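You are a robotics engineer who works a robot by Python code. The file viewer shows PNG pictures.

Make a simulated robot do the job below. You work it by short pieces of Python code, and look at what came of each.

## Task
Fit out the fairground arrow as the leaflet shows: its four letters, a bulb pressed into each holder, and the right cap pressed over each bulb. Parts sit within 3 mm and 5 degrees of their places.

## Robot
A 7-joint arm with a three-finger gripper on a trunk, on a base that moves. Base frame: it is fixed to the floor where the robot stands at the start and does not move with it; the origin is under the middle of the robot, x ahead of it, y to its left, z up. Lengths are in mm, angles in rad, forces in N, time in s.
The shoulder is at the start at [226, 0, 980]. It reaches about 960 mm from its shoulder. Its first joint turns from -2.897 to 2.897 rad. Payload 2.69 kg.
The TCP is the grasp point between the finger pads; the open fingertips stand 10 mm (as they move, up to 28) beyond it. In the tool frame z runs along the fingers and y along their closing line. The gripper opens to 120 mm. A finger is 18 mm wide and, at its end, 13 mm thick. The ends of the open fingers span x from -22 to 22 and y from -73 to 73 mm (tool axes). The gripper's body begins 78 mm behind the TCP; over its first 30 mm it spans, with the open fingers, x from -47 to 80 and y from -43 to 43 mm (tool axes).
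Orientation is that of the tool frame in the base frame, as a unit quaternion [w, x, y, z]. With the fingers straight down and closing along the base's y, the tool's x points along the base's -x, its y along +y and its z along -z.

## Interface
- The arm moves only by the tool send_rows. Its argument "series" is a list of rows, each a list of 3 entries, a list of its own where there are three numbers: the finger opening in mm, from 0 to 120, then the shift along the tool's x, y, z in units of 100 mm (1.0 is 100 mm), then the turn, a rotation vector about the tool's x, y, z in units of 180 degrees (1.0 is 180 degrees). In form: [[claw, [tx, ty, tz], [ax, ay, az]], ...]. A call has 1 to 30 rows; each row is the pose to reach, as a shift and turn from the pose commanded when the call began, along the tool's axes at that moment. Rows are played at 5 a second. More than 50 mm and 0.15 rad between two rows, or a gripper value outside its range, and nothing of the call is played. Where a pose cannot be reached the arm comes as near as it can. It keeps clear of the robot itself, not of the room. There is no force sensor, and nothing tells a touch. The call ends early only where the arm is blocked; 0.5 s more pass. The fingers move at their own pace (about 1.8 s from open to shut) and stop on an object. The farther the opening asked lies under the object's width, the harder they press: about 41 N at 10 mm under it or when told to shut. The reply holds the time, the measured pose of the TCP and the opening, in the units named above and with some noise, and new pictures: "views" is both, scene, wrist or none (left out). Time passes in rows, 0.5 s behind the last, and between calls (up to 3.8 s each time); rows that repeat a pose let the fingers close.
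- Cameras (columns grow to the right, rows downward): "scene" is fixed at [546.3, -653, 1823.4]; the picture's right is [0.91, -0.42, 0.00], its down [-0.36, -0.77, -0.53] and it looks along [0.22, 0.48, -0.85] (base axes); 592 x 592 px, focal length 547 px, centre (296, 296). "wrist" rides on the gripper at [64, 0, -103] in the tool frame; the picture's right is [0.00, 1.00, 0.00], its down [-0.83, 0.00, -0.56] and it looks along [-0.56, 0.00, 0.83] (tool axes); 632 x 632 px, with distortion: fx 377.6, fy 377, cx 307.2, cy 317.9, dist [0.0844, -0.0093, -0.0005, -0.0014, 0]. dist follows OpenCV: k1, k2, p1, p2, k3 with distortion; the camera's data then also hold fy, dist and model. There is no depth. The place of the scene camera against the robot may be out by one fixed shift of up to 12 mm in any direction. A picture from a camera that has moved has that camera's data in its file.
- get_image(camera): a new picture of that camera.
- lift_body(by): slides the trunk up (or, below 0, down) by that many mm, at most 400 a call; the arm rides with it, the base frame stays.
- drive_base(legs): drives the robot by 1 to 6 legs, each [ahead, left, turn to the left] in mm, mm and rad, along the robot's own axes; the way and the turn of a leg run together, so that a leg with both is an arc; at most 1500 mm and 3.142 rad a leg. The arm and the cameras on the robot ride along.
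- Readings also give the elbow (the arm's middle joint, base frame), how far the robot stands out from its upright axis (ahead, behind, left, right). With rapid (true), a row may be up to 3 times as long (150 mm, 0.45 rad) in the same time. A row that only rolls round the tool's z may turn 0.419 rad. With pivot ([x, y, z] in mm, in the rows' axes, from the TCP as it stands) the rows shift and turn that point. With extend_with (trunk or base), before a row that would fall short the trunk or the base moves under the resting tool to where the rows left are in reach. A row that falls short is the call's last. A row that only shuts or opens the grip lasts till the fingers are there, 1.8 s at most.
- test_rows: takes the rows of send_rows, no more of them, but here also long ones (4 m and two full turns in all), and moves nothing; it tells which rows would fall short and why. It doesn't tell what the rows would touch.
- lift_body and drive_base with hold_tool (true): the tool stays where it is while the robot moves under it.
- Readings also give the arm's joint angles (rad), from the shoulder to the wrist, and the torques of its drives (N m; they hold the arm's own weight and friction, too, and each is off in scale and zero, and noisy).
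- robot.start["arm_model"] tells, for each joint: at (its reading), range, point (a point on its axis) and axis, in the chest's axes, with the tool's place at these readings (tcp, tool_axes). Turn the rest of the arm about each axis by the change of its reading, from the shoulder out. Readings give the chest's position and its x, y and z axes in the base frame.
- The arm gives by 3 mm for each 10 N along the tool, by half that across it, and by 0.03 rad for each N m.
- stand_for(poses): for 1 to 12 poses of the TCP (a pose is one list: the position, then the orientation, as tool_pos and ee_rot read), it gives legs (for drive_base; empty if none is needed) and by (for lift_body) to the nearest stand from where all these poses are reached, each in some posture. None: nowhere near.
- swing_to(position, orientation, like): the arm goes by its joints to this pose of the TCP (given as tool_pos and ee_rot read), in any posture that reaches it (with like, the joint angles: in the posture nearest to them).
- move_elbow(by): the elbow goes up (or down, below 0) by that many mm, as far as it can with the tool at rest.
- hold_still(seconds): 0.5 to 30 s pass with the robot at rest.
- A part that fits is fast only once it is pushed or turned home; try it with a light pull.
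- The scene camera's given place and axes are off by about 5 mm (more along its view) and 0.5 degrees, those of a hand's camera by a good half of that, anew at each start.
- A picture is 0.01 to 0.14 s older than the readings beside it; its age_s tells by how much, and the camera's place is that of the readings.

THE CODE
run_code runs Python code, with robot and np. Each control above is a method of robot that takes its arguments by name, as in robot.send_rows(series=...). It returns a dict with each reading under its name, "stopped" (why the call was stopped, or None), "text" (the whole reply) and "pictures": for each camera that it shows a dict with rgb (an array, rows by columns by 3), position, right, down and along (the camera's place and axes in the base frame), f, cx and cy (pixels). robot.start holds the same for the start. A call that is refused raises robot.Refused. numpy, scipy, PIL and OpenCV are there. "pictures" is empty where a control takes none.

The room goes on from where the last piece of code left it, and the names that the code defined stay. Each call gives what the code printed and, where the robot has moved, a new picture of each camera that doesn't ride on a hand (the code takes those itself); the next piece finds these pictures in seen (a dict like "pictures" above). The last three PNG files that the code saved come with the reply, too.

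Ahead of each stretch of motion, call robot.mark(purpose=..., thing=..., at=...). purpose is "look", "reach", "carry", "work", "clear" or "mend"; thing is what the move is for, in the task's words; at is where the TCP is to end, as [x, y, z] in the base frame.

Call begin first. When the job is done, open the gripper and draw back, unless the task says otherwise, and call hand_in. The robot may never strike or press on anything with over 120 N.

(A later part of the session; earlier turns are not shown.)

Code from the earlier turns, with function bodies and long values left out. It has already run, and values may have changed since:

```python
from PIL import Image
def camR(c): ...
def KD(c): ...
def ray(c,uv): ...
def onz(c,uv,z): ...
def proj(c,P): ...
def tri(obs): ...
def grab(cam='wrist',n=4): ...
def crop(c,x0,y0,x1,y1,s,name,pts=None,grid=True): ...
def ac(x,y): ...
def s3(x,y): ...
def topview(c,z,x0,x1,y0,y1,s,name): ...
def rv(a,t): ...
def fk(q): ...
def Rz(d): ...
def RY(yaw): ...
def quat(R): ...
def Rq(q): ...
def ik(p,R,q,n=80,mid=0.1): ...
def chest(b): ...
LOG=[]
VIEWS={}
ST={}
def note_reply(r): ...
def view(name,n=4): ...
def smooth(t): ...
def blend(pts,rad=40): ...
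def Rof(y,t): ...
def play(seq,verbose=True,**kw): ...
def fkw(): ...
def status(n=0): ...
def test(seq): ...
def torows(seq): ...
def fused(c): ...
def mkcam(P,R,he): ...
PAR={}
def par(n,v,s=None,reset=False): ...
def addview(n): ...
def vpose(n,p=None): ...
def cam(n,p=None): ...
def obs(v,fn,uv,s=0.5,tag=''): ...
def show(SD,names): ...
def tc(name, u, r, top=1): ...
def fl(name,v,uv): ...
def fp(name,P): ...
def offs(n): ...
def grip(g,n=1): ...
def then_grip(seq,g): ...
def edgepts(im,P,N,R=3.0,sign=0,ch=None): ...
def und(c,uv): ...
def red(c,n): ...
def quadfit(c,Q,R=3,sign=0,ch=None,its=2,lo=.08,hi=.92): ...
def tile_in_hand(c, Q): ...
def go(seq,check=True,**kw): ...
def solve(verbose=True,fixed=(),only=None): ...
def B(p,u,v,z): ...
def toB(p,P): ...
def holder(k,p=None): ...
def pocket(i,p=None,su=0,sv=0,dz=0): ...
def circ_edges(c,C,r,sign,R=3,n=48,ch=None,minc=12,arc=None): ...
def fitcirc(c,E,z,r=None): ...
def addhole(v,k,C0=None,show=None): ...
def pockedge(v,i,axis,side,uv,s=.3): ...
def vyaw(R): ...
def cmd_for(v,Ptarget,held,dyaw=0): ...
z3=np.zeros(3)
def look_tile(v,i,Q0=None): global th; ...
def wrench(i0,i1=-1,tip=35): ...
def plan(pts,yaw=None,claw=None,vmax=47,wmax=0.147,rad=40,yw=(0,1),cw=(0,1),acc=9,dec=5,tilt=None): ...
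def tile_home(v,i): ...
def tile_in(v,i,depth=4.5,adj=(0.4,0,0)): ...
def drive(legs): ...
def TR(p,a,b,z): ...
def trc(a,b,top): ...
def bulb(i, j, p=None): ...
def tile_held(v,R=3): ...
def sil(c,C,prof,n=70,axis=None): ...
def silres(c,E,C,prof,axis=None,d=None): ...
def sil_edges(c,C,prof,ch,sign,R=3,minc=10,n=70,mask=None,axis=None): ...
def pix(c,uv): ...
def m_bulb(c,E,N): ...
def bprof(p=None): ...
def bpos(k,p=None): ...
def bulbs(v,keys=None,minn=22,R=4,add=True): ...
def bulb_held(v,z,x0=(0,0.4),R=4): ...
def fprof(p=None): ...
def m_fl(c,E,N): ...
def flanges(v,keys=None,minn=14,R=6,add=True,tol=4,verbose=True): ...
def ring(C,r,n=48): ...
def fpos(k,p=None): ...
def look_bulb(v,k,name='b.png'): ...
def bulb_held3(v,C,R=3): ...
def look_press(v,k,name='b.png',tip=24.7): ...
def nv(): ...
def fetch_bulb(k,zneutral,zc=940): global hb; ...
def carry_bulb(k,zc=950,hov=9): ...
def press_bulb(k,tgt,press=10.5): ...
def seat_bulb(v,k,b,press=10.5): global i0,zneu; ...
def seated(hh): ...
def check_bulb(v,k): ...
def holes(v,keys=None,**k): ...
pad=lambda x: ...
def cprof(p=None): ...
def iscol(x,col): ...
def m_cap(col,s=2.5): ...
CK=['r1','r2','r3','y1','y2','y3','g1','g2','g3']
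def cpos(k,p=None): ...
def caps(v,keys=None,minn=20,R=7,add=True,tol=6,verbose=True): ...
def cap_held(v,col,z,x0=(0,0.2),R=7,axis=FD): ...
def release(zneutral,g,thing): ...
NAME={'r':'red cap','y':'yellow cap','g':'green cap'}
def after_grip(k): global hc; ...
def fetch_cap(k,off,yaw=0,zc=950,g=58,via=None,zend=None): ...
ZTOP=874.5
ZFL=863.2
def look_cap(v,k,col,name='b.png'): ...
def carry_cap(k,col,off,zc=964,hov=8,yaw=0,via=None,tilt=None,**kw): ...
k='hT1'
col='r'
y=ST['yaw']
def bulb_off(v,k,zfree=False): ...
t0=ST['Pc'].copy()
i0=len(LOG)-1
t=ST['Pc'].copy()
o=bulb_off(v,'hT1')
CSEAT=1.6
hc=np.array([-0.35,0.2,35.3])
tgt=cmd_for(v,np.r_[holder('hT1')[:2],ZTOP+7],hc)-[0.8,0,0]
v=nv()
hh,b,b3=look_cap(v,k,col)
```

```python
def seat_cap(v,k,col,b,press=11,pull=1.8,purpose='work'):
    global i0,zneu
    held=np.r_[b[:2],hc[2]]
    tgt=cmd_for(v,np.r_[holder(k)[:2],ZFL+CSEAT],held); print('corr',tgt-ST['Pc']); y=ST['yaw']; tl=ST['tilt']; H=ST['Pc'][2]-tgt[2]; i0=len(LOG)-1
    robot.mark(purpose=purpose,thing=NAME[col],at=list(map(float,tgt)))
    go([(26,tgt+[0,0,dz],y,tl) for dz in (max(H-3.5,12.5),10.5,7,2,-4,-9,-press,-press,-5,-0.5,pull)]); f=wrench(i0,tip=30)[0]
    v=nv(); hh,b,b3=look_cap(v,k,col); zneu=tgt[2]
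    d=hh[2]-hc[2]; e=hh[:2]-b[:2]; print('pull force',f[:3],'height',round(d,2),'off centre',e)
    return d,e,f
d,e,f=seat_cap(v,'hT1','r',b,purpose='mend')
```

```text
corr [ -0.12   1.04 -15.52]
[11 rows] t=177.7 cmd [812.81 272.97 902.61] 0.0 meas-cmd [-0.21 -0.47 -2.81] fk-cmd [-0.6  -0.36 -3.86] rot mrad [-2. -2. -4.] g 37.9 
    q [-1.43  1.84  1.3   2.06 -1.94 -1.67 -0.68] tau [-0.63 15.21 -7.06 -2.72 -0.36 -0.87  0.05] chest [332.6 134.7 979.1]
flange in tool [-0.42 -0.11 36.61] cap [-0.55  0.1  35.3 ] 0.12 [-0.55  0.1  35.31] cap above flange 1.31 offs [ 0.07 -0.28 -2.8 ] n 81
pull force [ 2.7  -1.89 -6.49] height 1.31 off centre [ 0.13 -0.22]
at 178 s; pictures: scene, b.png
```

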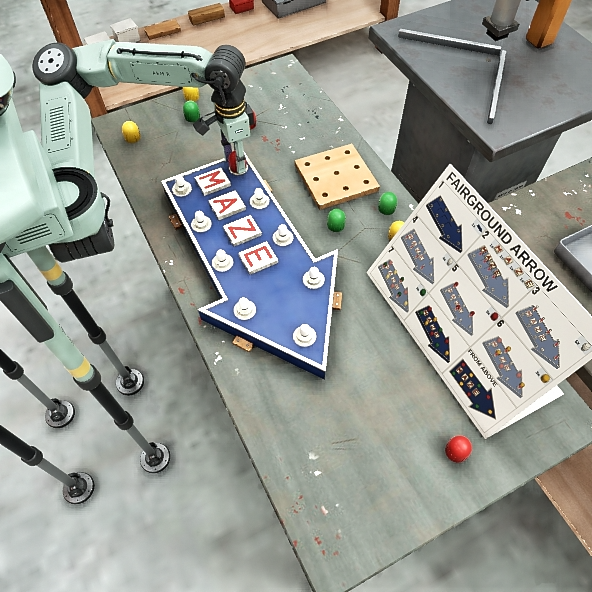

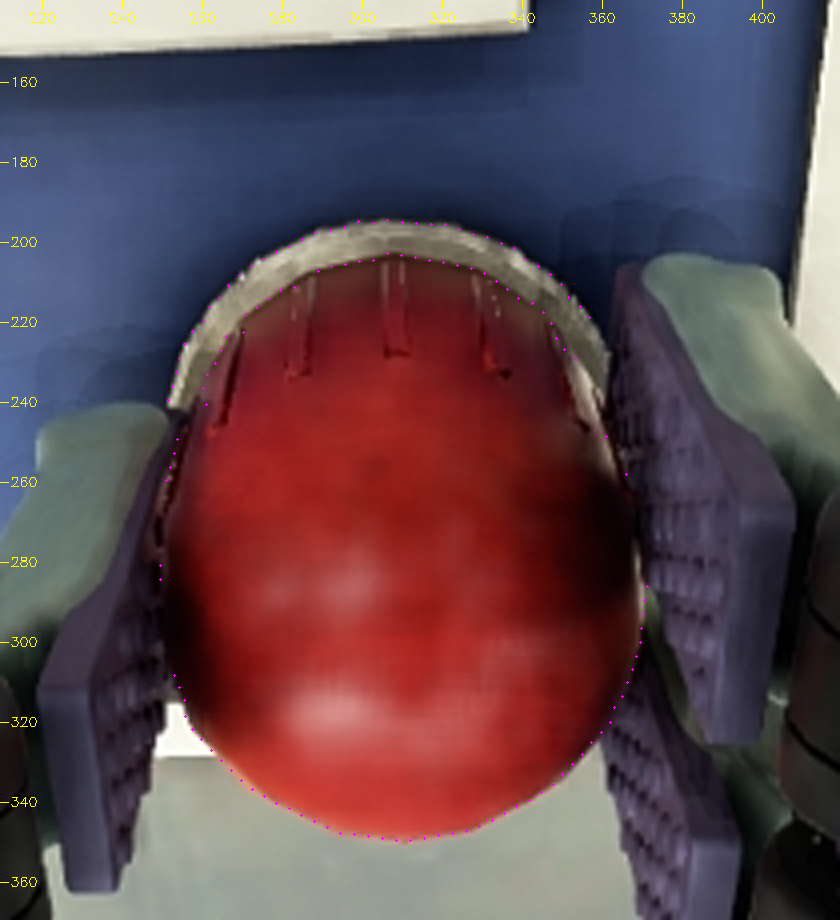

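```python
release(zneu-2.2,56,'red cap')
v=fetch_cap('r3',np.array([1.3,-0.6,0.3]),zc=955,g=56,zend=935)
assert 36.5<ST['g']<40
Image.open('a.png').save('c.png')
v,hh,b=carry_cap('hB3','r',np.array([-1.4,0.6,0.2]),zc=966)
for k_ in ('hB4','hB2','hT3','hT4'):
    try: print(bulb_off(v,k_)[:6])
    except Exception as ex: print(k_,'not seen')
```

```text
[13 rows] t=182.4 cmd [908.63 450.37 857.33] 0.0 meas-cmd [ 2.57 -1.57 -1.73] fk-cmd [ 1.12 -0.48 -1.68] rot mrad [-4.  2. -6.] g 40.1 
    q [-1.32  1.73  1.46  1.46 -1.73 -1.7  -0.15] tau [ 0.43 20.66 -6.11 -0.66  0.02 -0.04 -0.01] chest [332.5 135.7 979.7]
from table [ 0.47  0.88 34.49] held [ 0.42  0.1  34.49] 0.2 [ 0.14  0.1  35.01] offs [ 1.81 -1.14 -1.2 ]
Traceback (most recent call last):
  File "code82", line 4, in <module>
    assert 36.5<ST['g']<40
           ^^^^^^^^^^^^^^^
AssertionError
at 182 s; pictures: scene, a.png
```

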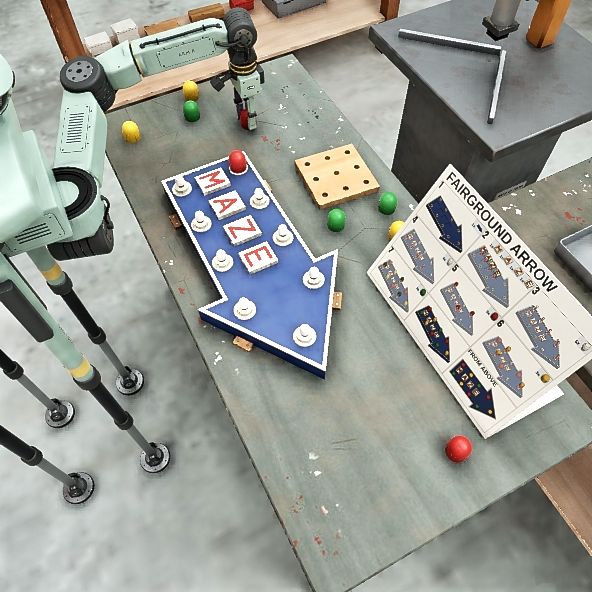

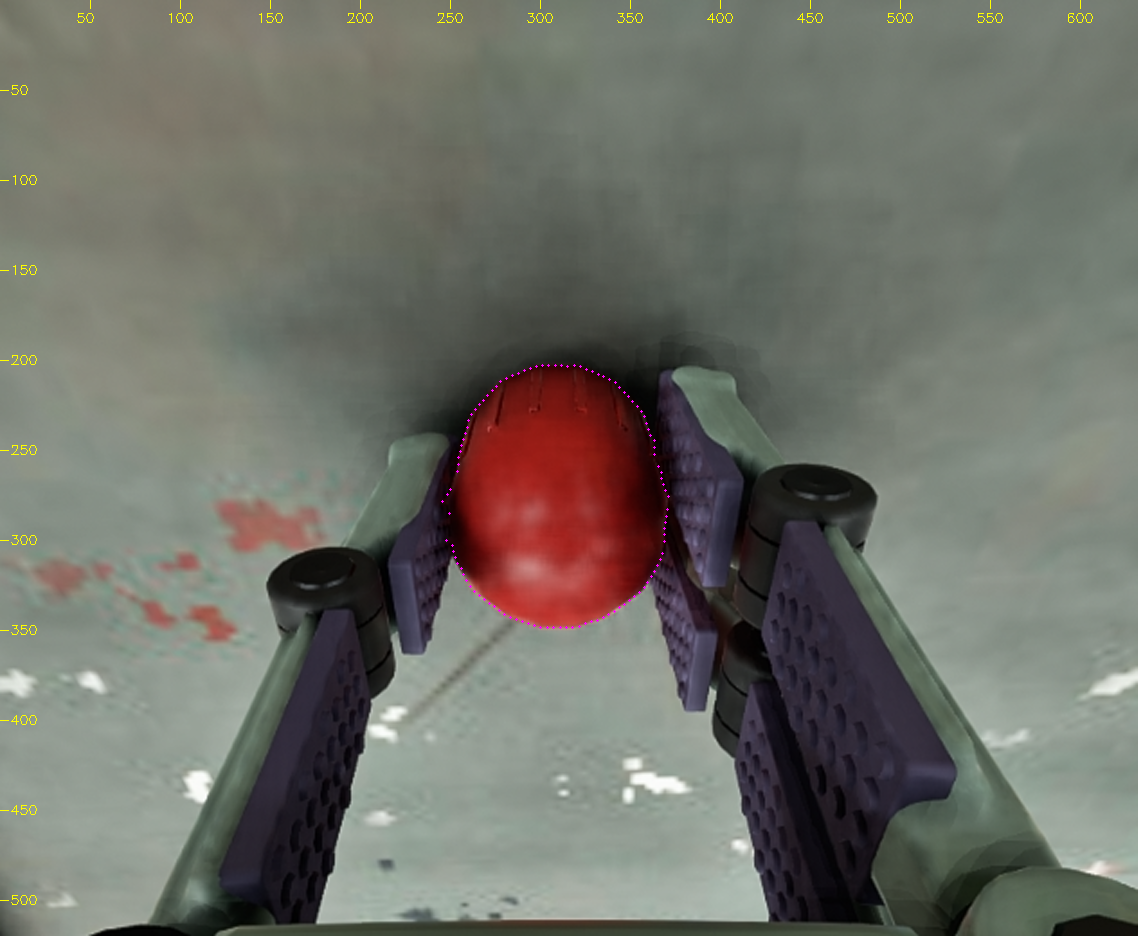

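```python
def fetch_cap(k,off,yaw=0,zc=950,g=56,via=None,zend=None,tilt=None,yw=(.15,.75)):
    Rt=Rof(yaw,np.zeros(3) if tilt is None else np.array(tilt))
    tgt=cpos(k)+[0,0,36]-Rt@np.array([0,0.1,0])-off
    robot.mark(purpose='reach',thing=NAME[k[0]],at=list(map(float,tgt)))
    seq=plan([np.r_[ST['Pc'][:2],zc]]+(via or [])+[np.r_[tgt[:2],zend or zc-10],tgt],yaw=yaw,claw=g,rad=22,acc=8,dec=4,cw=(.2,1),yw=yw,tilt=tilt)
    go(then_grip(seq,26)); assert 36.5<ST['g']<42; return after_grip(k)
v,hh,b=carry_cap('hB3','r',np.array([-1.4,0.6,0.2]),zc=966)
def others(v,ks):
    for k_ in ks:
        try: print(bulb_off(v,k_)[:6])
        except Exception as ex: print(k_,'not seen')
others(v,('hB4','hB2','hT3','hT4'))
```

```text
[[714.0, 88.0, 966.0], [696.0, 56.0, 966.0], [683.0, 32.0, 960.0], [680.0, 26.0, 942.0], [680.0, 26.0, 928.0], [680.0, 26.0, 920.0], [680.0, 26.0, 917.0]]
[19 rows] t=186.5 cmd [679.95  25.75 916.79] 0.0 meas-cmd [-1.05  1.05  0.21] fk-cmd [-3.6  1.   0.4] rot mrad [-4.  2. -6.] g 40.1 
    q [-0.93  1.9   1.06  2.42 -2.16 -1.63 -1.59] tau [-0.02 10.54 -4.08 -3.37  0.04  0.04 -0.06] chest [330.2 135.2 978.3]
flange in tool [ 0.2  -0.01 54.12] cap [ 0.03  0.37 34.49] 0.2 [-0.34  0.37 35.24] cap above flange 19.63 offs [-1.48  0.94  0.53] n 235
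hB4 not seen
('v74', 'hB2', 69, 34, array([0.02, 0.02]), np.float64(0.07))
('v74', 'hT3', 88, 94, array([0.63, 0.05]), np.float64(0.11))
('v74', 'hT4', 35, 30, array([ 1.27, -0.81]), np.float64(0.17))
at 187 s; pictures: scene, b.png, a.png
```

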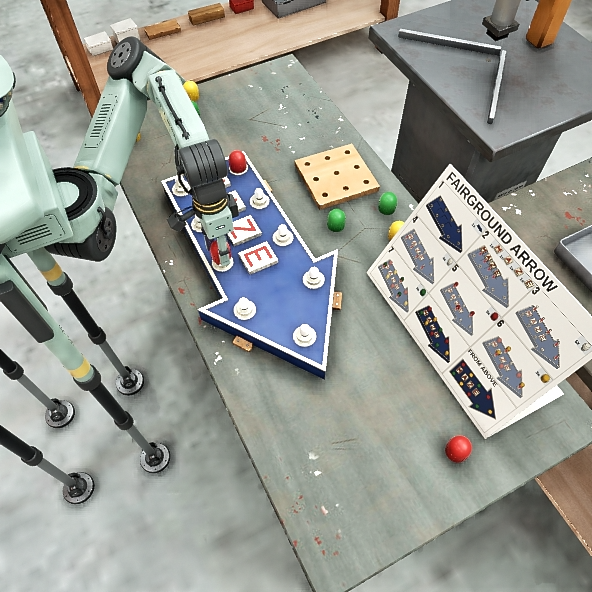

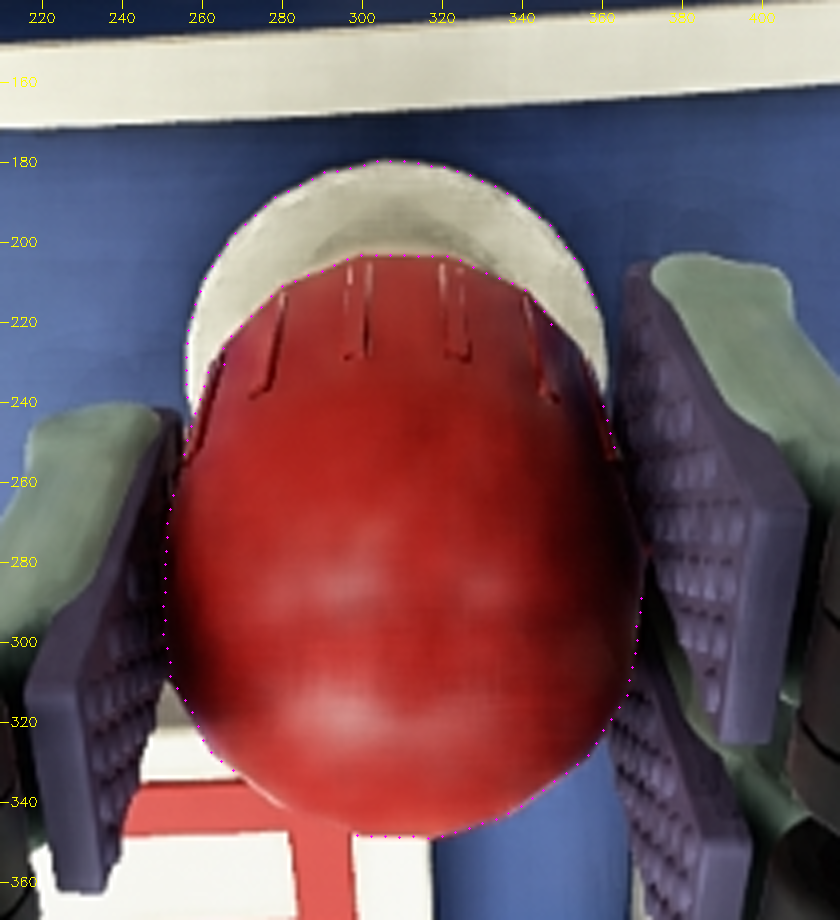

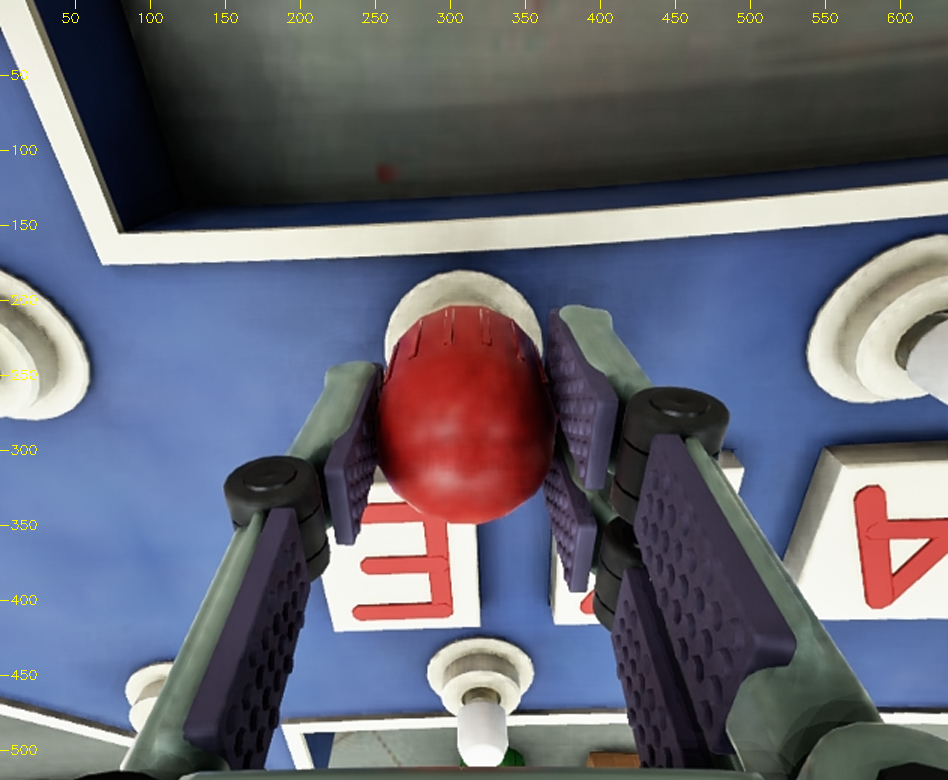

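```python
import inspect
d,e,f=seat_cap(v,'hB3','r',b,pull=1.0)
print(zneu)
```

```text
corr [ -0.22  -0.46 -18.03]
[11 rows] t=188.9 cmd [679.73  25.29 899.77] 0.0 meas-cmd [-4.73  0.61 -2.07] fk-cmd [-5.52  0.51 -1.65] rot mrad [-4.  2. -6.] g 39.2 
    q [-0.92  1.88  1.11  2.45 -2.12 -1.61 -1.61] tau [-0.5  11.01 -5.23 -5.04  0.74  0.03 -0.04] chest [330.2 135.2 977.9]
flange in tool [-1.21  0.65 34.7 ] cap [-1.86  0.63 34.49] 0.22 [-1.37  0.67 33.62] cap above flange 0.2 offs [-2.71  0.66 -1.86] n 187
pull force [-2.93 -0.2  -4.27] height 0.2 off centre [0.66 0.02]
898.7651686267363
at 189 s; pictures: scene, b.png
```

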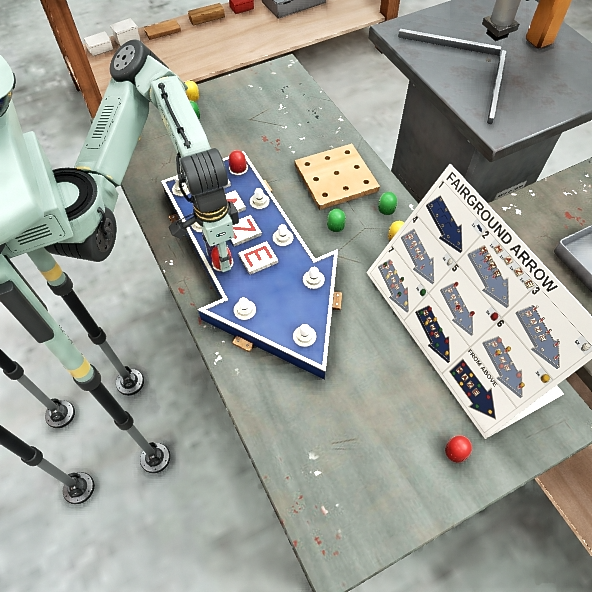

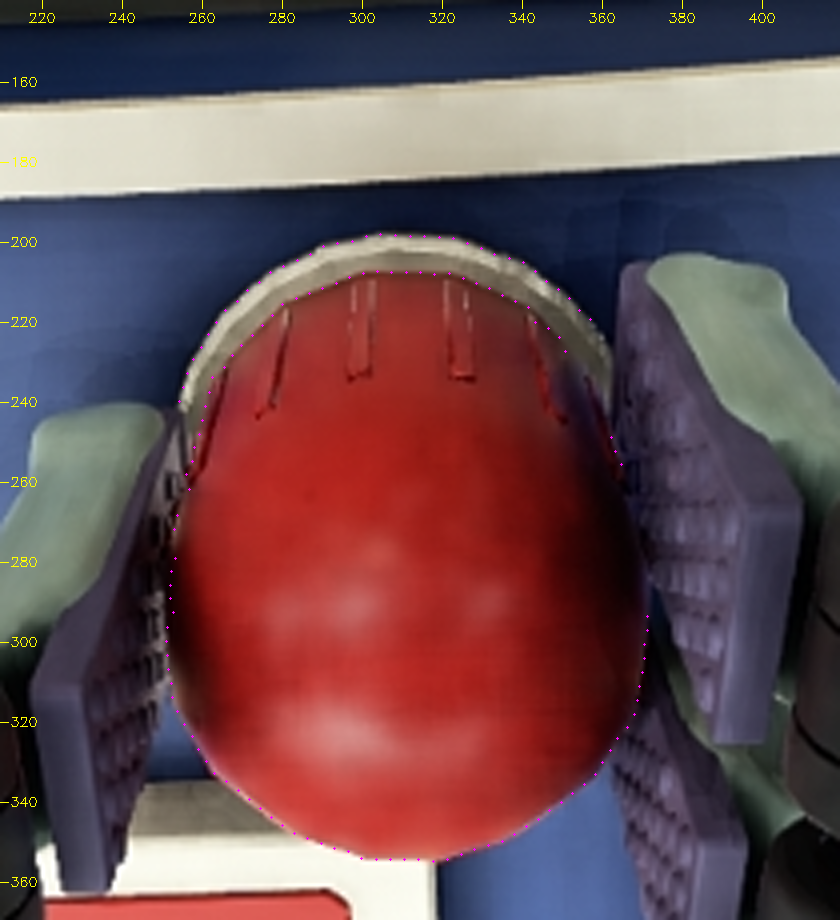

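```python
release(zneu-2.2,56,'red cap')
v=nv() if False else None
import inspect
print(ST)
```

```text
{'r': {'stopped': None, 'text': "clock: 190.0\ntool_pos: [679.1, 25.6, 896.8]\nee_rot: [-0.001, 0.001, 1.0, -0.003]\ngrip_width: 55.8\njoint angles: [-0.92, 1.874, 1.115, 2.449, -2.112, -1.606, -1.602]\njoint torques: [0.37, 11.42, -4.07, -3.11, -0.01, -0.06, -0.04]\nelbow: [660.4, 384.9, 1101.7]\njoints allow a turn about the tool's z of: [4.712, -1.571]\ntrunk travel left (down, up): [-556.0, 57.0]\nrobot x, y, heading: [207.0, 133.2, 0.008]\nstands out: [544.0, 306.0, 315.0, 306.0]\nchest position: [330.3, 135.2, 978.3]\nchest axes: [[1.0, 0.0033, 0.0], [-0.0033, 1.0, 0.0], [0.0, 0.0, 1.0]]", 'clock': 190.0, 'tool_pos': [679.1, 25.6, 896.8], 'ee_rot': [-0.001, 0.001, 1.0, -0.003], 'grip_width': 55.8, 'joint angles': [-0.92, 1.874, 1.115, 2.449, -2.112, -1.606, -1.602], 'joint torques': [0.37, 11.42, -4.07, -3.11, -0.01, -0.06, -0.04], 'elbow': [660.4, 384.9, 1101.7], "joints allow a turn about the tool's z of": [4.712, -1.571], 'trunk travel left (down, up)': [-556.0, 57.0], 'robot x, y, heading': [207.0, 133.2, 0.008], 'stands out': [544.0, 306.0, 315.0, 306.0], 'chest position': [330.3, 135.2, 978.3], 'chest axes': [[1.0, 0.0033, 0.0], [-0.0033, 1.0, 0.0], [0.0, 0.0, 1.0]], 'pictures': {}}, 'P': array([679.1,  25.6, 896.8]), 'R': array([[-1.  ,  0.  , -0.  ],
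       [ 0.  ,  1.  , -0.01],
       [ 0.  , -0.01, -1.  ]]), 'g': 55.8, 'q': array([-0.92,  1.87,  1.11,  2.45, -2.11, -1.61, -1.6 ]), 'tau': array([ 0.37, 11.42, -4.07, -3.11, -0.01, -0.06, -0.04]), 'chest': array([330.3, 135.2, 978.3]), 'Pc': array([679.73,  25.29, 896.57]), 'yaw': 0.0, 'tilt': array([0., 0., 0.]), 'Rc': array([[-1.,  0.,  0.],
       [ 0.,  1.,  0.],
       [ 0.,  0., -1.]]), 'gc': 56}
at 190 s; pictures: scene
```

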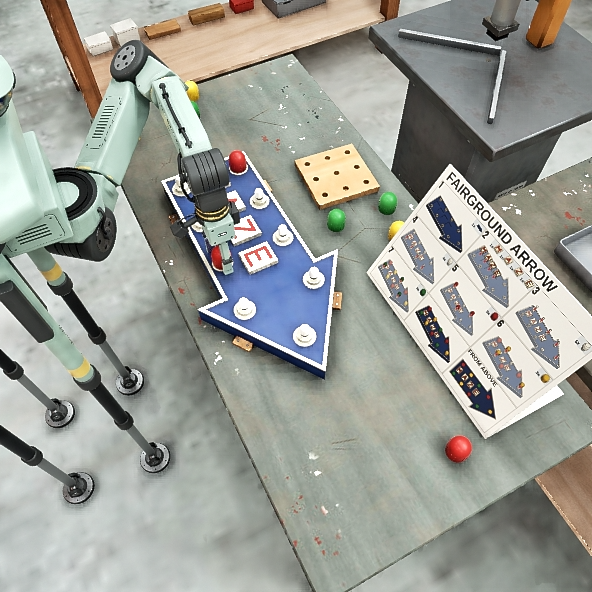

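```python
v=nv(); hh,b,b3=look_cap(v,'hB3','r'); crop(cam(v),0,0,632,632,1.5,'a.png')
others(v,['hB4','hB2','hB1'])
print(CK)
```

```text
flange in tool [ 1.16  0.62 33.77] cap [ 0.34  0.44 34.49] 0.44 [ 1.11  0.51 32.63] cap above flange -0.73 offs [-0.34  0.71  0.4 ] n 179
hB4 not seen
hB2 not seen
hB1 not seen
['r1', 'y1', 'y2', 'y3', 'g1', 'g2', 'g3']
at 190 s; pictures: b.png, a.png
```

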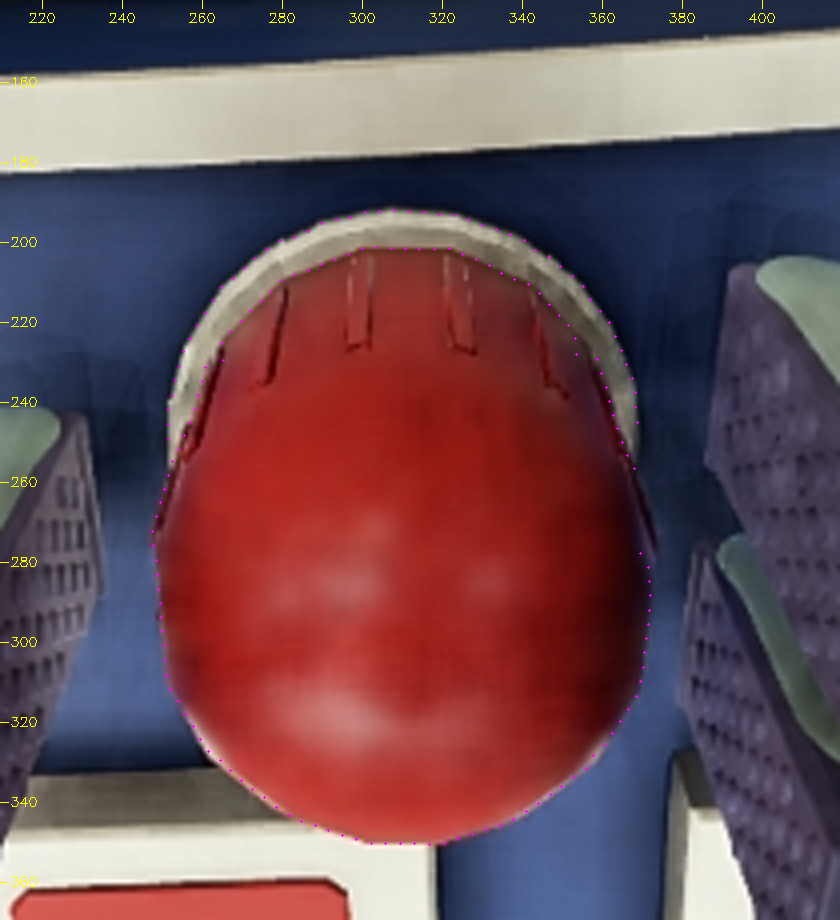

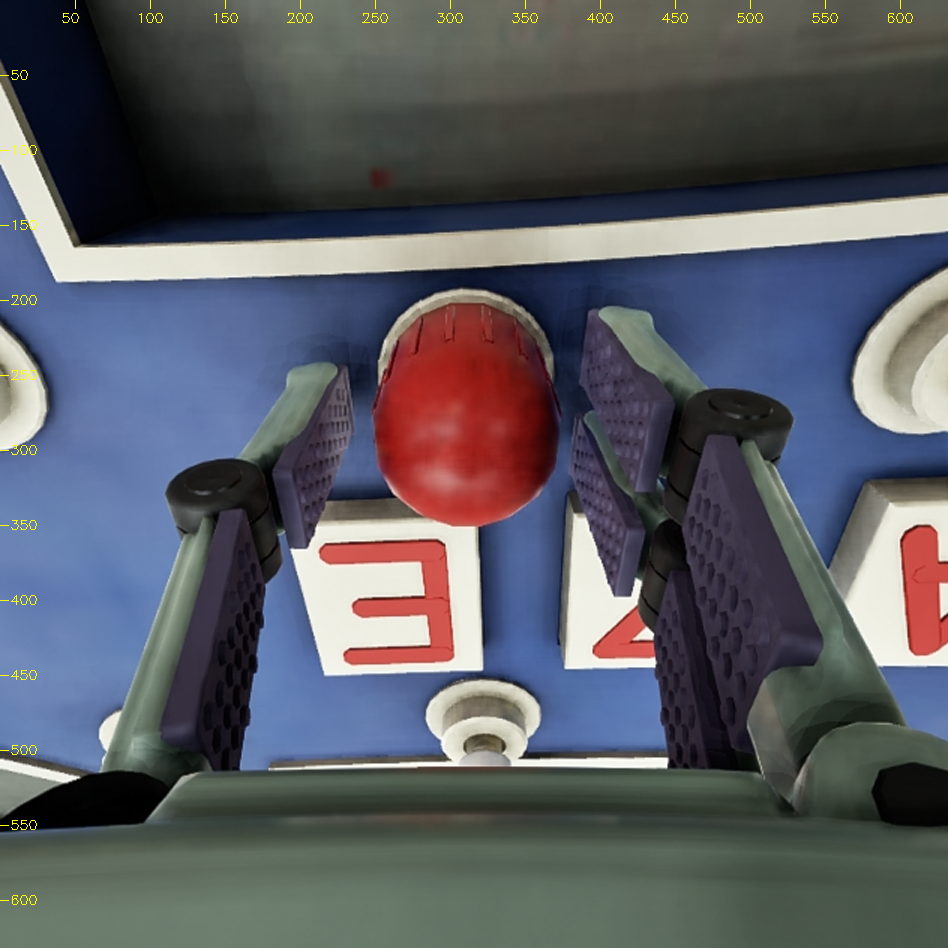

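```python
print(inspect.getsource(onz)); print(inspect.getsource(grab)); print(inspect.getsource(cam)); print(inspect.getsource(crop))
S=grab('scene')
print(type(S), S.keys() if hasattr(S,'keys') else S)
print([k for k in VIEWS])
```

```text
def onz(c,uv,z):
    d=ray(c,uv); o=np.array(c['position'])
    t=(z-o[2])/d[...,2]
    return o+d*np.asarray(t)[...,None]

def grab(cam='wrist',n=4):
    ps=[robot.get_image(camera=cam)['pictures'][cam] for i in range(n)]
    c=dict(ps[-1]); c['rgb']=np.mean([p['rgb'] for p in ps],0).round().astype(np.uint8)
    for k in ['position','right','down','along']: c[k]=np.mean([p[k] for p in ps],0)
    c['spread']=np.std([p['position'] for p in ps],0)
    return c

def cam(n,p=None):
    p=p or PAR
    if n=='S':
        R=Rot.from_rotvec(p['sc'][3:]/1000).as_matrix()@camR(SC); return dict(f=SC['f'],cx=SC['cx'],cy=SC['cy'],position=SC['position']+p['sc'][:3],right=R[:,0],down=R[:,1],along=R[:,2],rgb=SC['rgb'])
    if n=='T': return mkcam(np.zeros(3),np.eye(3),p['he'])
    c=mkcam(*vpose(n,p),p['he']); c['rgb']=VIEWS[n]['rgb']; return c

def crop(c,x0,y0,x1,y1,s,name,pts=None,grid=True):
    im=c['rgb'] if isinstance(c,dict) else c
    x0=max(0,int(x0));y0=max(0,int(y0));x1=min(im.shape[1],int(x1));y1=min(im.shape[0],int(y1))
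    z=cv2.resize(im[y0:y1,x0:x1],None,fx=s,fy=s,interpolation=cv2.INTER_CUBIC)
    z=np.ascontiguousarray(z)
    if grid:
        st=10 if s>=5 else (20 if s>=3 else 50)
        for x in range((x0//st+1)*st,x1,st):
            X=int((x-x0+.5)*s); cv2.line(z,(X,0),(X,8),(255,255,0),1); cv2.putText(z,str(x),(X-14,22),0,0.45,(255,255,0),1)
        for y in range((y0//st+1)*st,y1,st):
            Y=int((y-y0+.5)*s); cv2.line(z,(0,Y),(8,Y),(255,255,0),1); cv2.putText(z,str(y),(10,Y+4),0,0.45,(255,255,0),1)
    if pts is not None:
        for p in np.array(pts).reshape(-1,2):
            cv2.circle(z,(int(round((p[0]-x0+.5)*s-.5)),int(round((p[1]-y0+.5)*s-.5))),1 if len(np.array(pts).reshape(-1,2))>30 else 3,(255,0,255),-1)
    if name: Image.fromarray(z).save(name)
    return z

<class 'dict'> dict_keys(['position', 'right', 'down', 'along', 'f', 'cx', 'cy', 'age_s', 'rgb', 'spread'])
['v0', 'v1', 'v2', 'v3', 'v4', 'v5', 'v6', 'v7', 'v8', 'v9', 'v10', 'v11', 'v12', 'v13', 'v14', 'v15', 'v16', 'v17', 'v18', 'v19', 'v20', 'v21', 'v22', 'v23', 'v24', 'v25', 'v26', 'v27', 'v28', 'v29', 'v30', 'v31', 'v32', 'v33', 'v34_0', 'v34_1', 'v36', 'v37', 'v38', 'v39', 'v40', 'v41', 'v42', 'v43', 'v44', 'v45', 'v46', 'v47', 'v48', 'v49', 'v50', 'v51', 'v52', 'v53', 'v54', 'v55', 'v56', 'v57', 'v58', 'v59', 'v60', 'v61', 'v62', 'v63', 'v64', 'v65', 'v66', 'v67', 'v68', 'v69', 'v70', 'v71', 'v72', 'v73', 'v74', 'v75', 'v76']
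at 190 s; pictures: none, as the robot has not moved
```

```python
cS=cam('S'); cS['rgb']=S['rgb']
crop(cS,340,140,592,470,4,'a.png')
crop(cam('v44'),0,0,632,632,1.5,'b.png')
for uv in [(120,185),(343,592),(485,438),(366,272),(563,397)]: print(uv,onz(cS,np.array(uv,float),821.8))
print(onz(cam('v44'),np.array([294,379.5]),821.8), vpose('v44')[0])
```

```text
(120, 185) [538.56 380.76 821.8 ]
(343, 592) [ 626.61 -639.52  821.8 ]
(485, 438) [ 983.41 -527.46  821.8 ]
(366, 272) [ 963.54 -105.84  821.8 ]
(563, 397) [1167.51 -524.79  821.8 ]
[ 966.28 -108.06  821.8 ] [834.13 -96.4  927.01]
at 190 s; pictures: a.png, b.png
```

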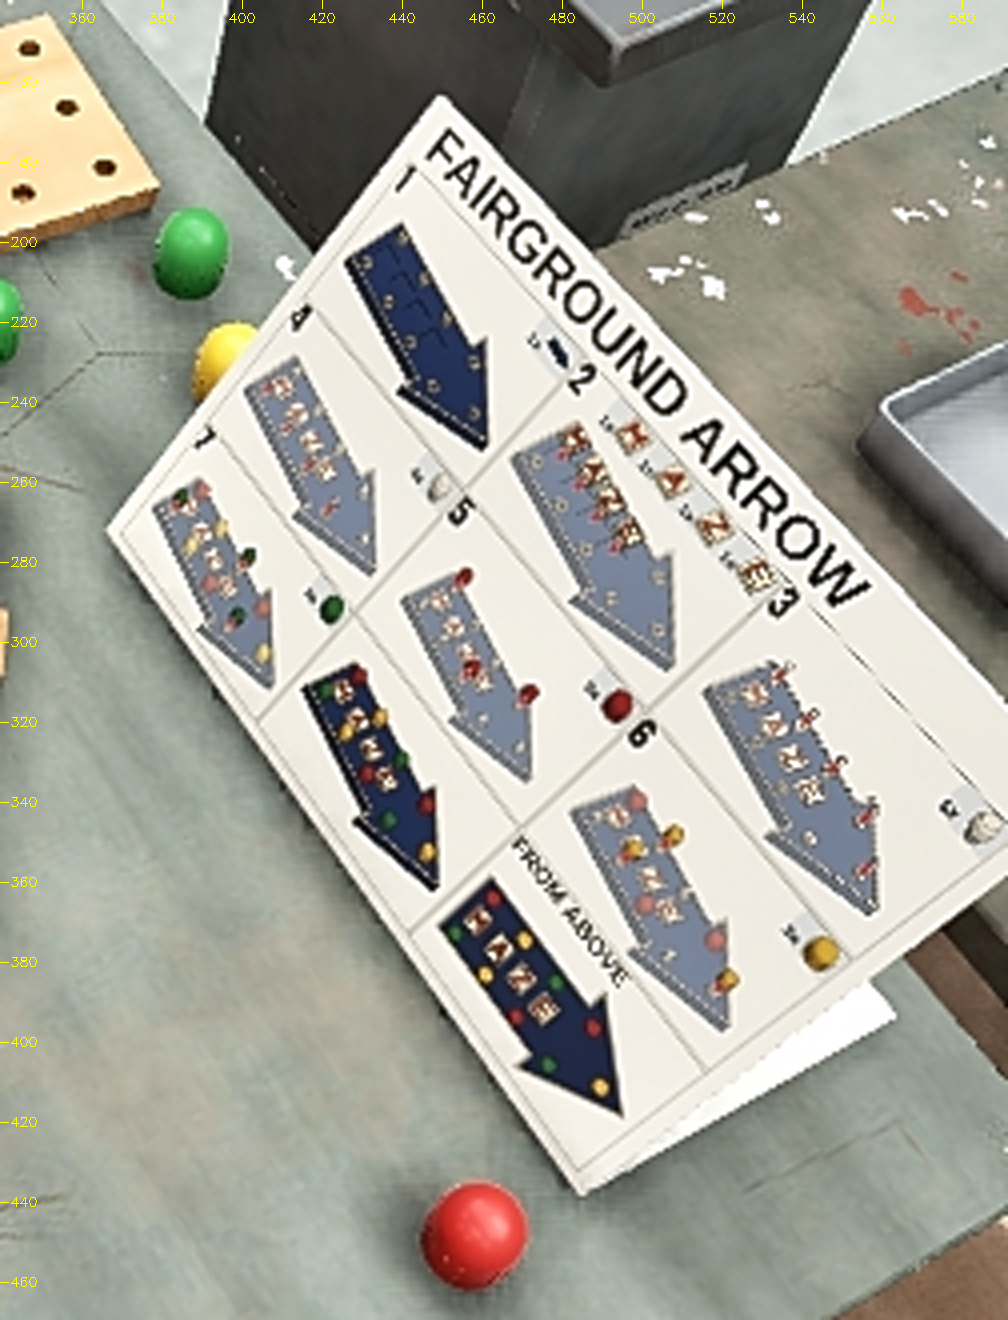

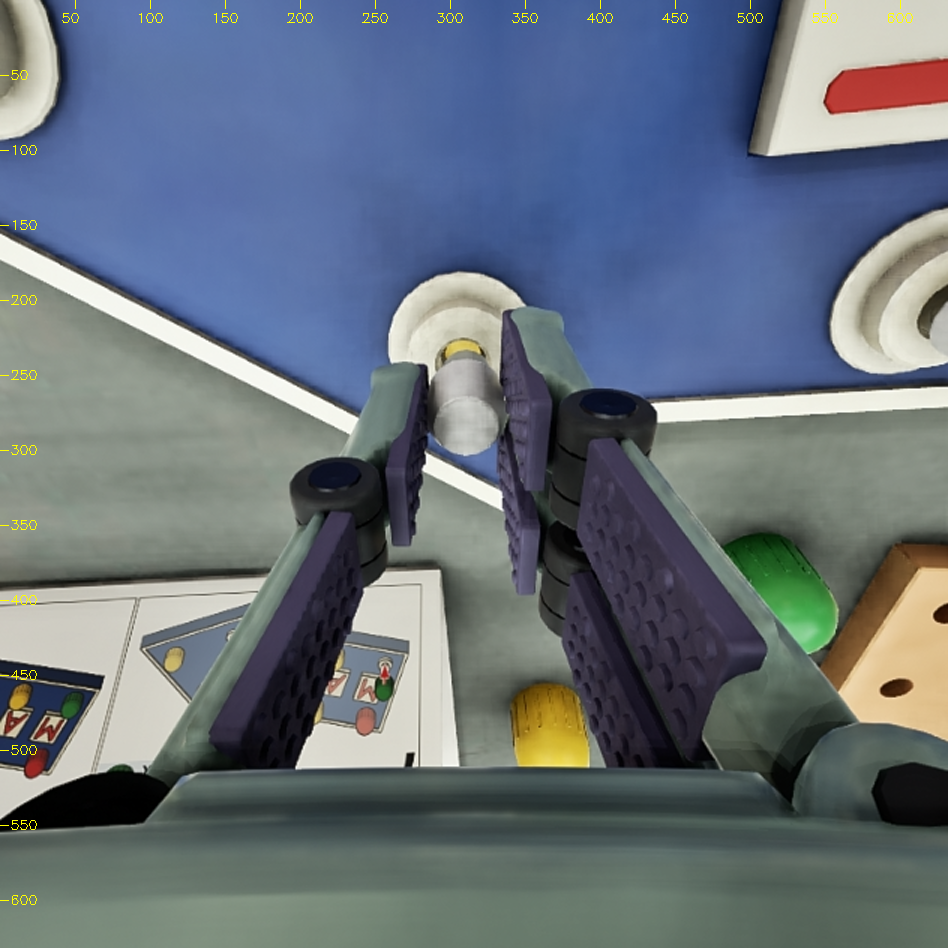

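```python
d_=ray(cS,np.array([449.5,163.5])); o=np.array(cS['position']); print('ridge corner',o+d_*(-102.5-o[1])/d_[1])
P=np.r_[ST['Pc'][:2],962]
robot.mark(purpose='clear',thing='red cap',at=list(map(float,P)))
go(plan([P],acc=8,dec=10))
robot.mark(purpose='reach',thing='red cap',at=[920.5,-524.0,858.0])
drive([[0,-195,0]])
v=nv(); view(v); addview(v); E=flanges(v,verbose=False); solve(only=['V'+v],verbose=False); print(offs(v))
others(v,['hB4','hT5','hT4']); crop(cam(v),0,0,632,520,1.5,'a.png',E)
```

```text
ridge corner [1111.44 -102.5  1086.22]
[5 rows] t=191.5 cmd [679.73  25.29 962.  ] 0.0 meas-cmd [-2.83  1.21  0.2 ] fk-cmd [-4.26  0.91  1.6 ] rot mrad [-6.  0. -4.] g 55.8 
    q [-0.92  1.93  0.95  2.33 -2.26 -1.71 -1.58] tau [ 0.64 10.13 -3.64 -4.    0.03 -0.17  0.03] chest [330.2 135.2 978.3]
[0 rows] t=193.7 cmd [ 683.2  -167.25  962.  ] 0.1 meas-cmd [-4.5   1.85  1.1 ] fk-cmd [-4.77  1.07  1.08] rot mrad [-4.  -0.  -1.6] g 55.8 
    q [-0.92  1.93  0.95  2.34 -2.26 -1.71 -1.58] tau [ 0.09 10.2  -3.92 -3.74  0.    0.04  0.02] chest [333.5 -57.9 978.2]
[206.9, -60.1, 0.003] None [[1.0, 0.0049, 0.0], [-0.0049, 1.0, -0.0002], [0.0, 0.0002, 1.0]]
(array([-5.06,  1.47,  0.92]), array([-0.,  0., -0.]))
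('v77', 'hB4', 82, 71, array([0.03, 0.07]), np.float64(0.08))
('v77', 'hT5', 67, 120, array([0.04, 0.  ]), np.float64(0.07))
('v77', 'hT4', 63, 101, array([0.03, 0.18]), np.float64(0.15))
at 194 s; pictures: scene, a.png
```

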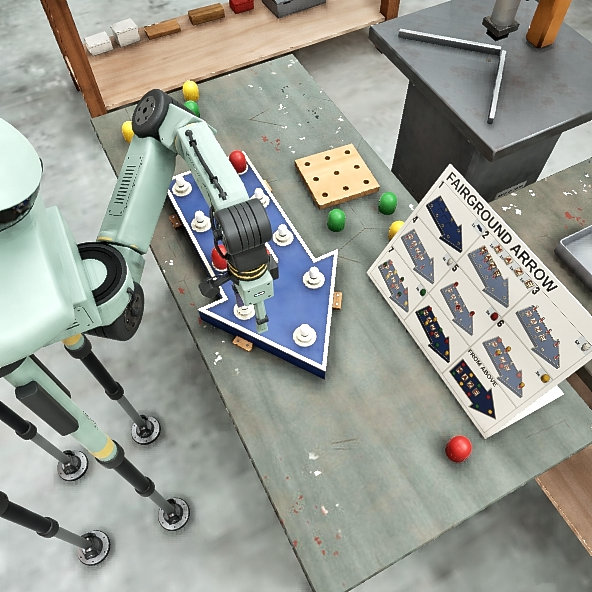

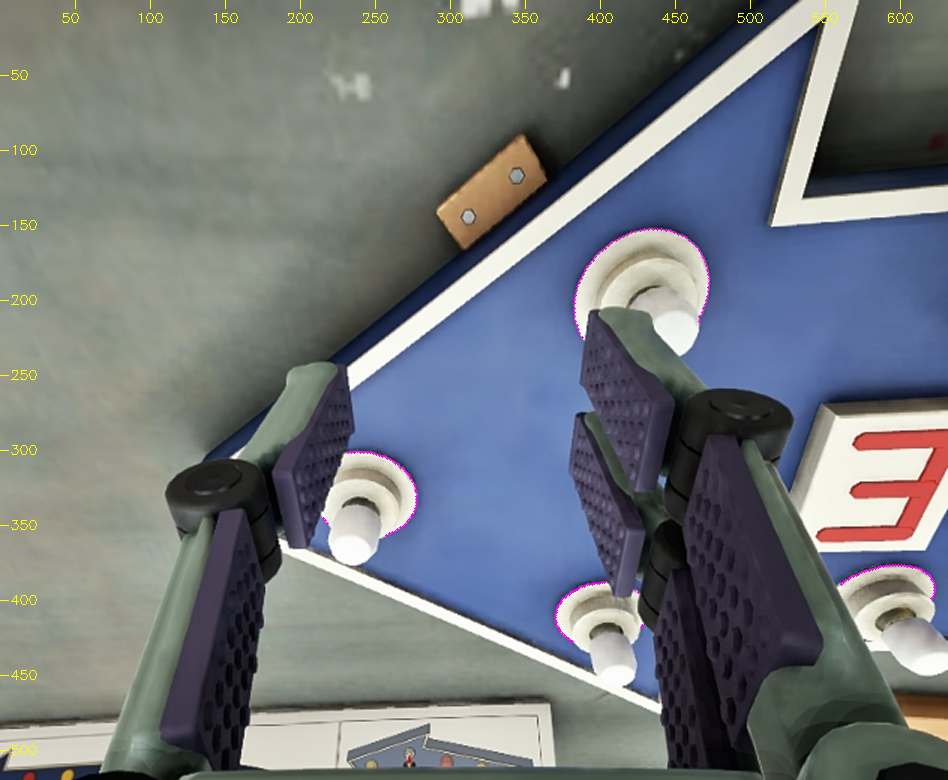

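```python
print(cpos('r1'))
tg=cpos('r1')+[0,0,36]
robot.mark(purpose='reach',thing='red cap',at=list(map(float,tg)))
go(plan([np.r_[tg[:2]+[-15,15],945],np.r_[tg[:2],896]],yaw=0,rad=35,acc=9,dec=6))
v=nv(); view(v); addview(v)
c=cam(v); p,N=sil(c,cpos('r1'),cprof(),60); crop(c,0,0,632,520,1.5,'a.png',p)
```

```text
[ 920.54 -524.07  821.63]
[14 rows] t=196.8 cmd [ 920.54 -524.07  896.  ] 0.0 meas-cmd [-5.64 -0.83  0.6 ] fk-cmd [-5.92 -1.64  1.05] rot mrad [-4.  2. -2.] g 55.8 
    q [ 0.35  1.84  1.63  0.82 -1.82 -1.71 -1.18] tau [-0.06 25.66 -4.27 -1.03  0.07  0.04 -0.06] chest [333.5 -58.5 977.1]
at 197 s; pictures: scene, a.png
```

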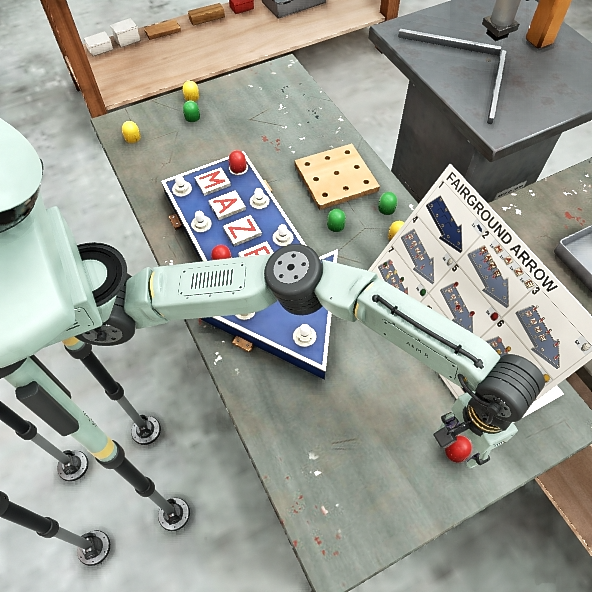

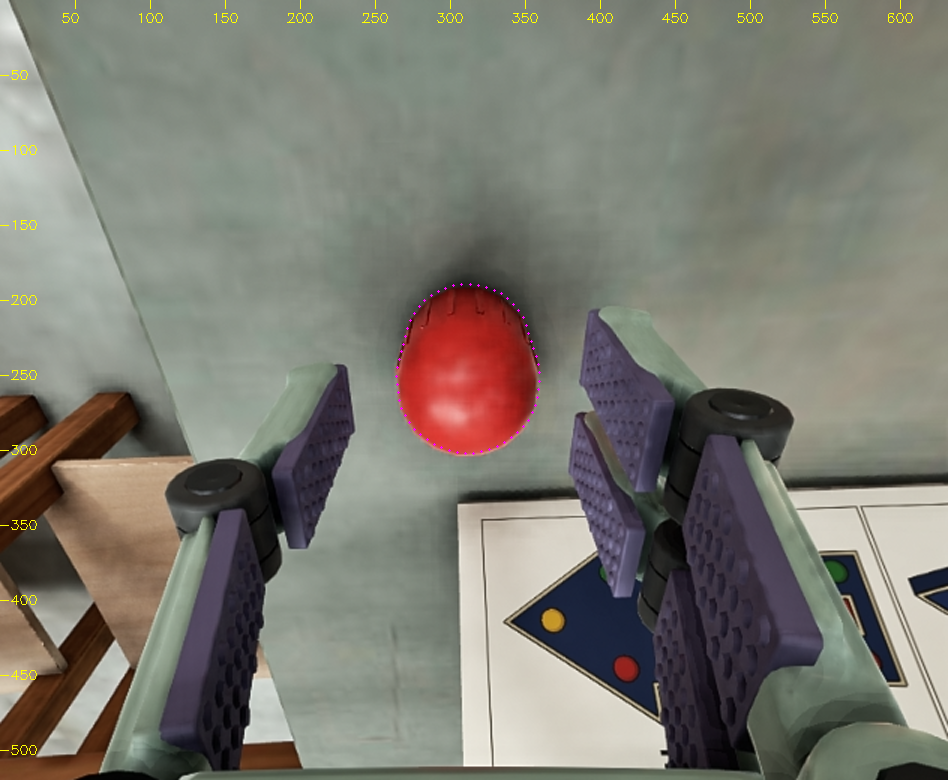

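```python
caps(v,['r1']); solve(only=['V'+v],verbose=False); print(offs(v))
tgt=cmd_for(v,cpos('r1'),np.array([0,0.1,36])); print(tgt)
robot.mark(purpose='reach',thing='red cap',at=list(map(float,tgt)))
go(then_grip(plan([np.r_[tgt[:2],880],tgt],rad=10,acc=9,dec=4),26)); assert 36.5<ST['g']<42
v=after_grip('r1')
```

```text
v78 cap r1 89 vs model [ 0.78 -0.19] 0.21
(array([-6.53, -0.92,  0.52]), array([-0.,  0., -0.]))
[ 927.18 -523.12  857.11]
[5 rows] t=198.8 cmd [ 927.18 -523.12  857.11] 0.0 meas-cmd [-7.28 -0.48  1.99] fk-cmd [-6.5   0.11  1.28] rot mrad [-4.  0. -2.] g 40.3 
    q [ 0.33  1.79  1.63  0.86 -1.78 -1.66 -1.19] tau [ 0.56 25.55 -4.24 -0.98 -0.02 -0.07 -0.02] chest [333.4 -58.5 977.1]
from table [ 0.04 -0.3  37.78] held [-1.54  0.07 37.78] 0.16 [-1.1   0.05 36.95] offs [-6.56 -0.5   2.3 ]
at 199 s; pictures: scene, a.png
```

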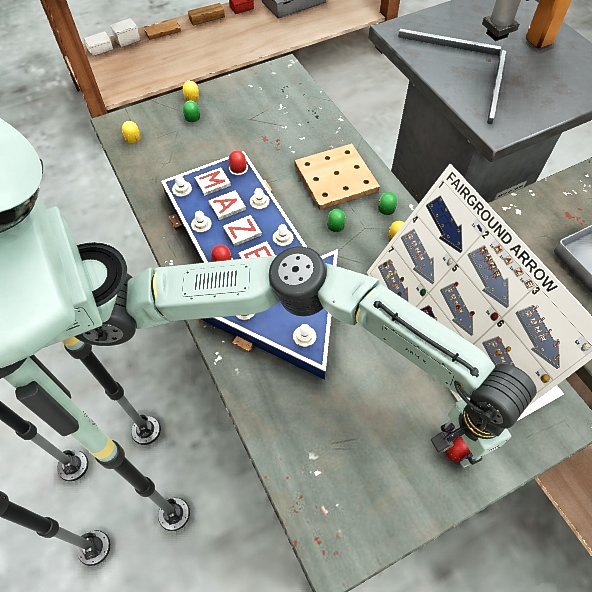

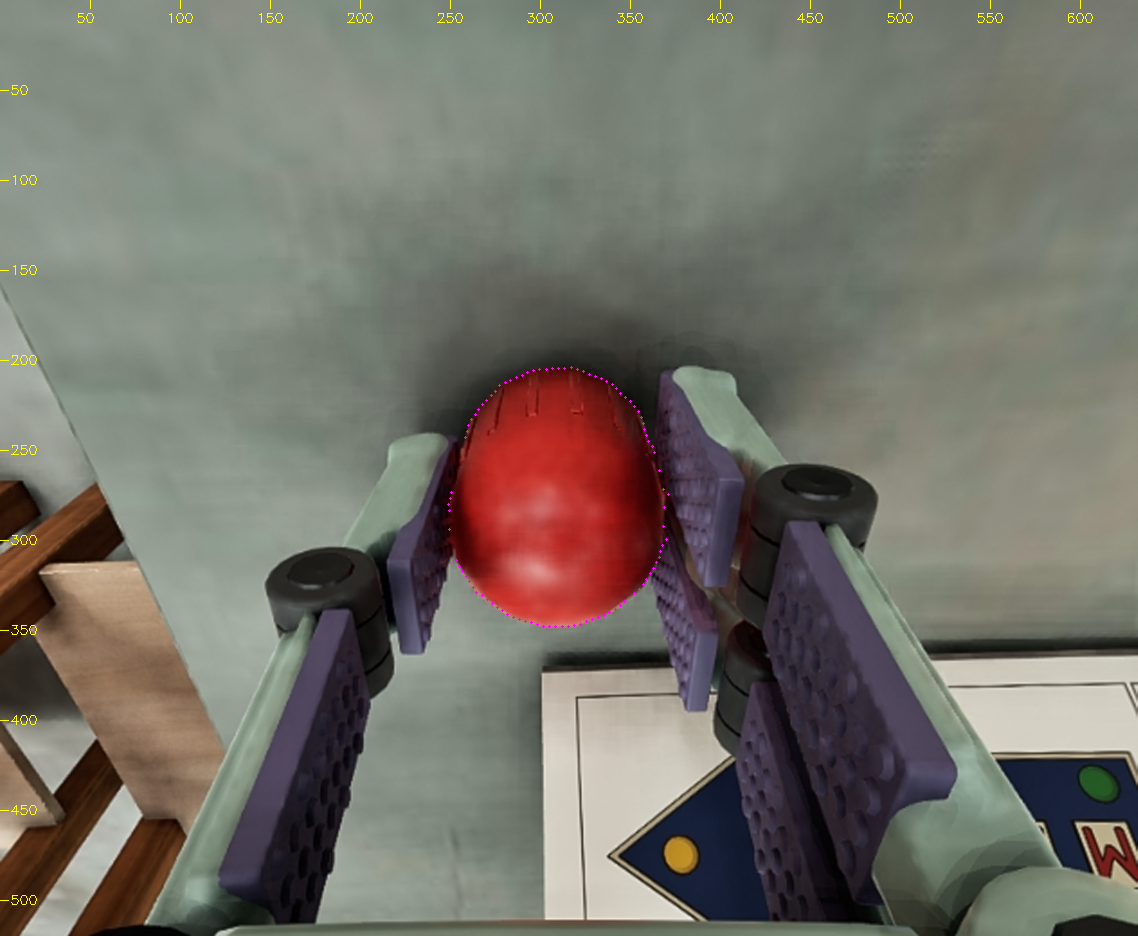

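```python
hc=np.array([-1.3,0.06,37.3])
v,hh,b=carry_cap('hT4','r',np.array([-5.2,0.5,1.0]))
```

```text
[[855.0, -171.0, 964.0], [848.0, -135.0, 964.0], [842.0, -107.0, 960.0], [840.0, -97.0, 944.0], [840.0, -97.0, 930.0], [840.0, -97.0, 922.0], [840.0, -97.0, 919.0]]
[18 rows] t=202.9 cmd [840.43 -97.21 918.8 ] 0.0 meas-cmd [-5.83  0.11 -0.8 ] fk-cmd [-5.33  0.24  0.59] rot mrad [-4.  0. -2.] g 40.3 
    q [-0.96  1.82  1.24  2.03 -1.95 -1.74 -1.13] tau [ 0.28 14.37 -5.46 -1.81  0.06  0.02 -0.04] chest [332.8 -57.8 980. ]
flange in tool [-1.19  1.12 55.79] cap [-1.33  0.08 37.3 ] 0.17 [-1.43  0.09 37.48] cap above flange 18.49 offs [-5.01 -0.34  0.2 ] n 85
at 203 s; pictures: scene, b.png, a.png
```

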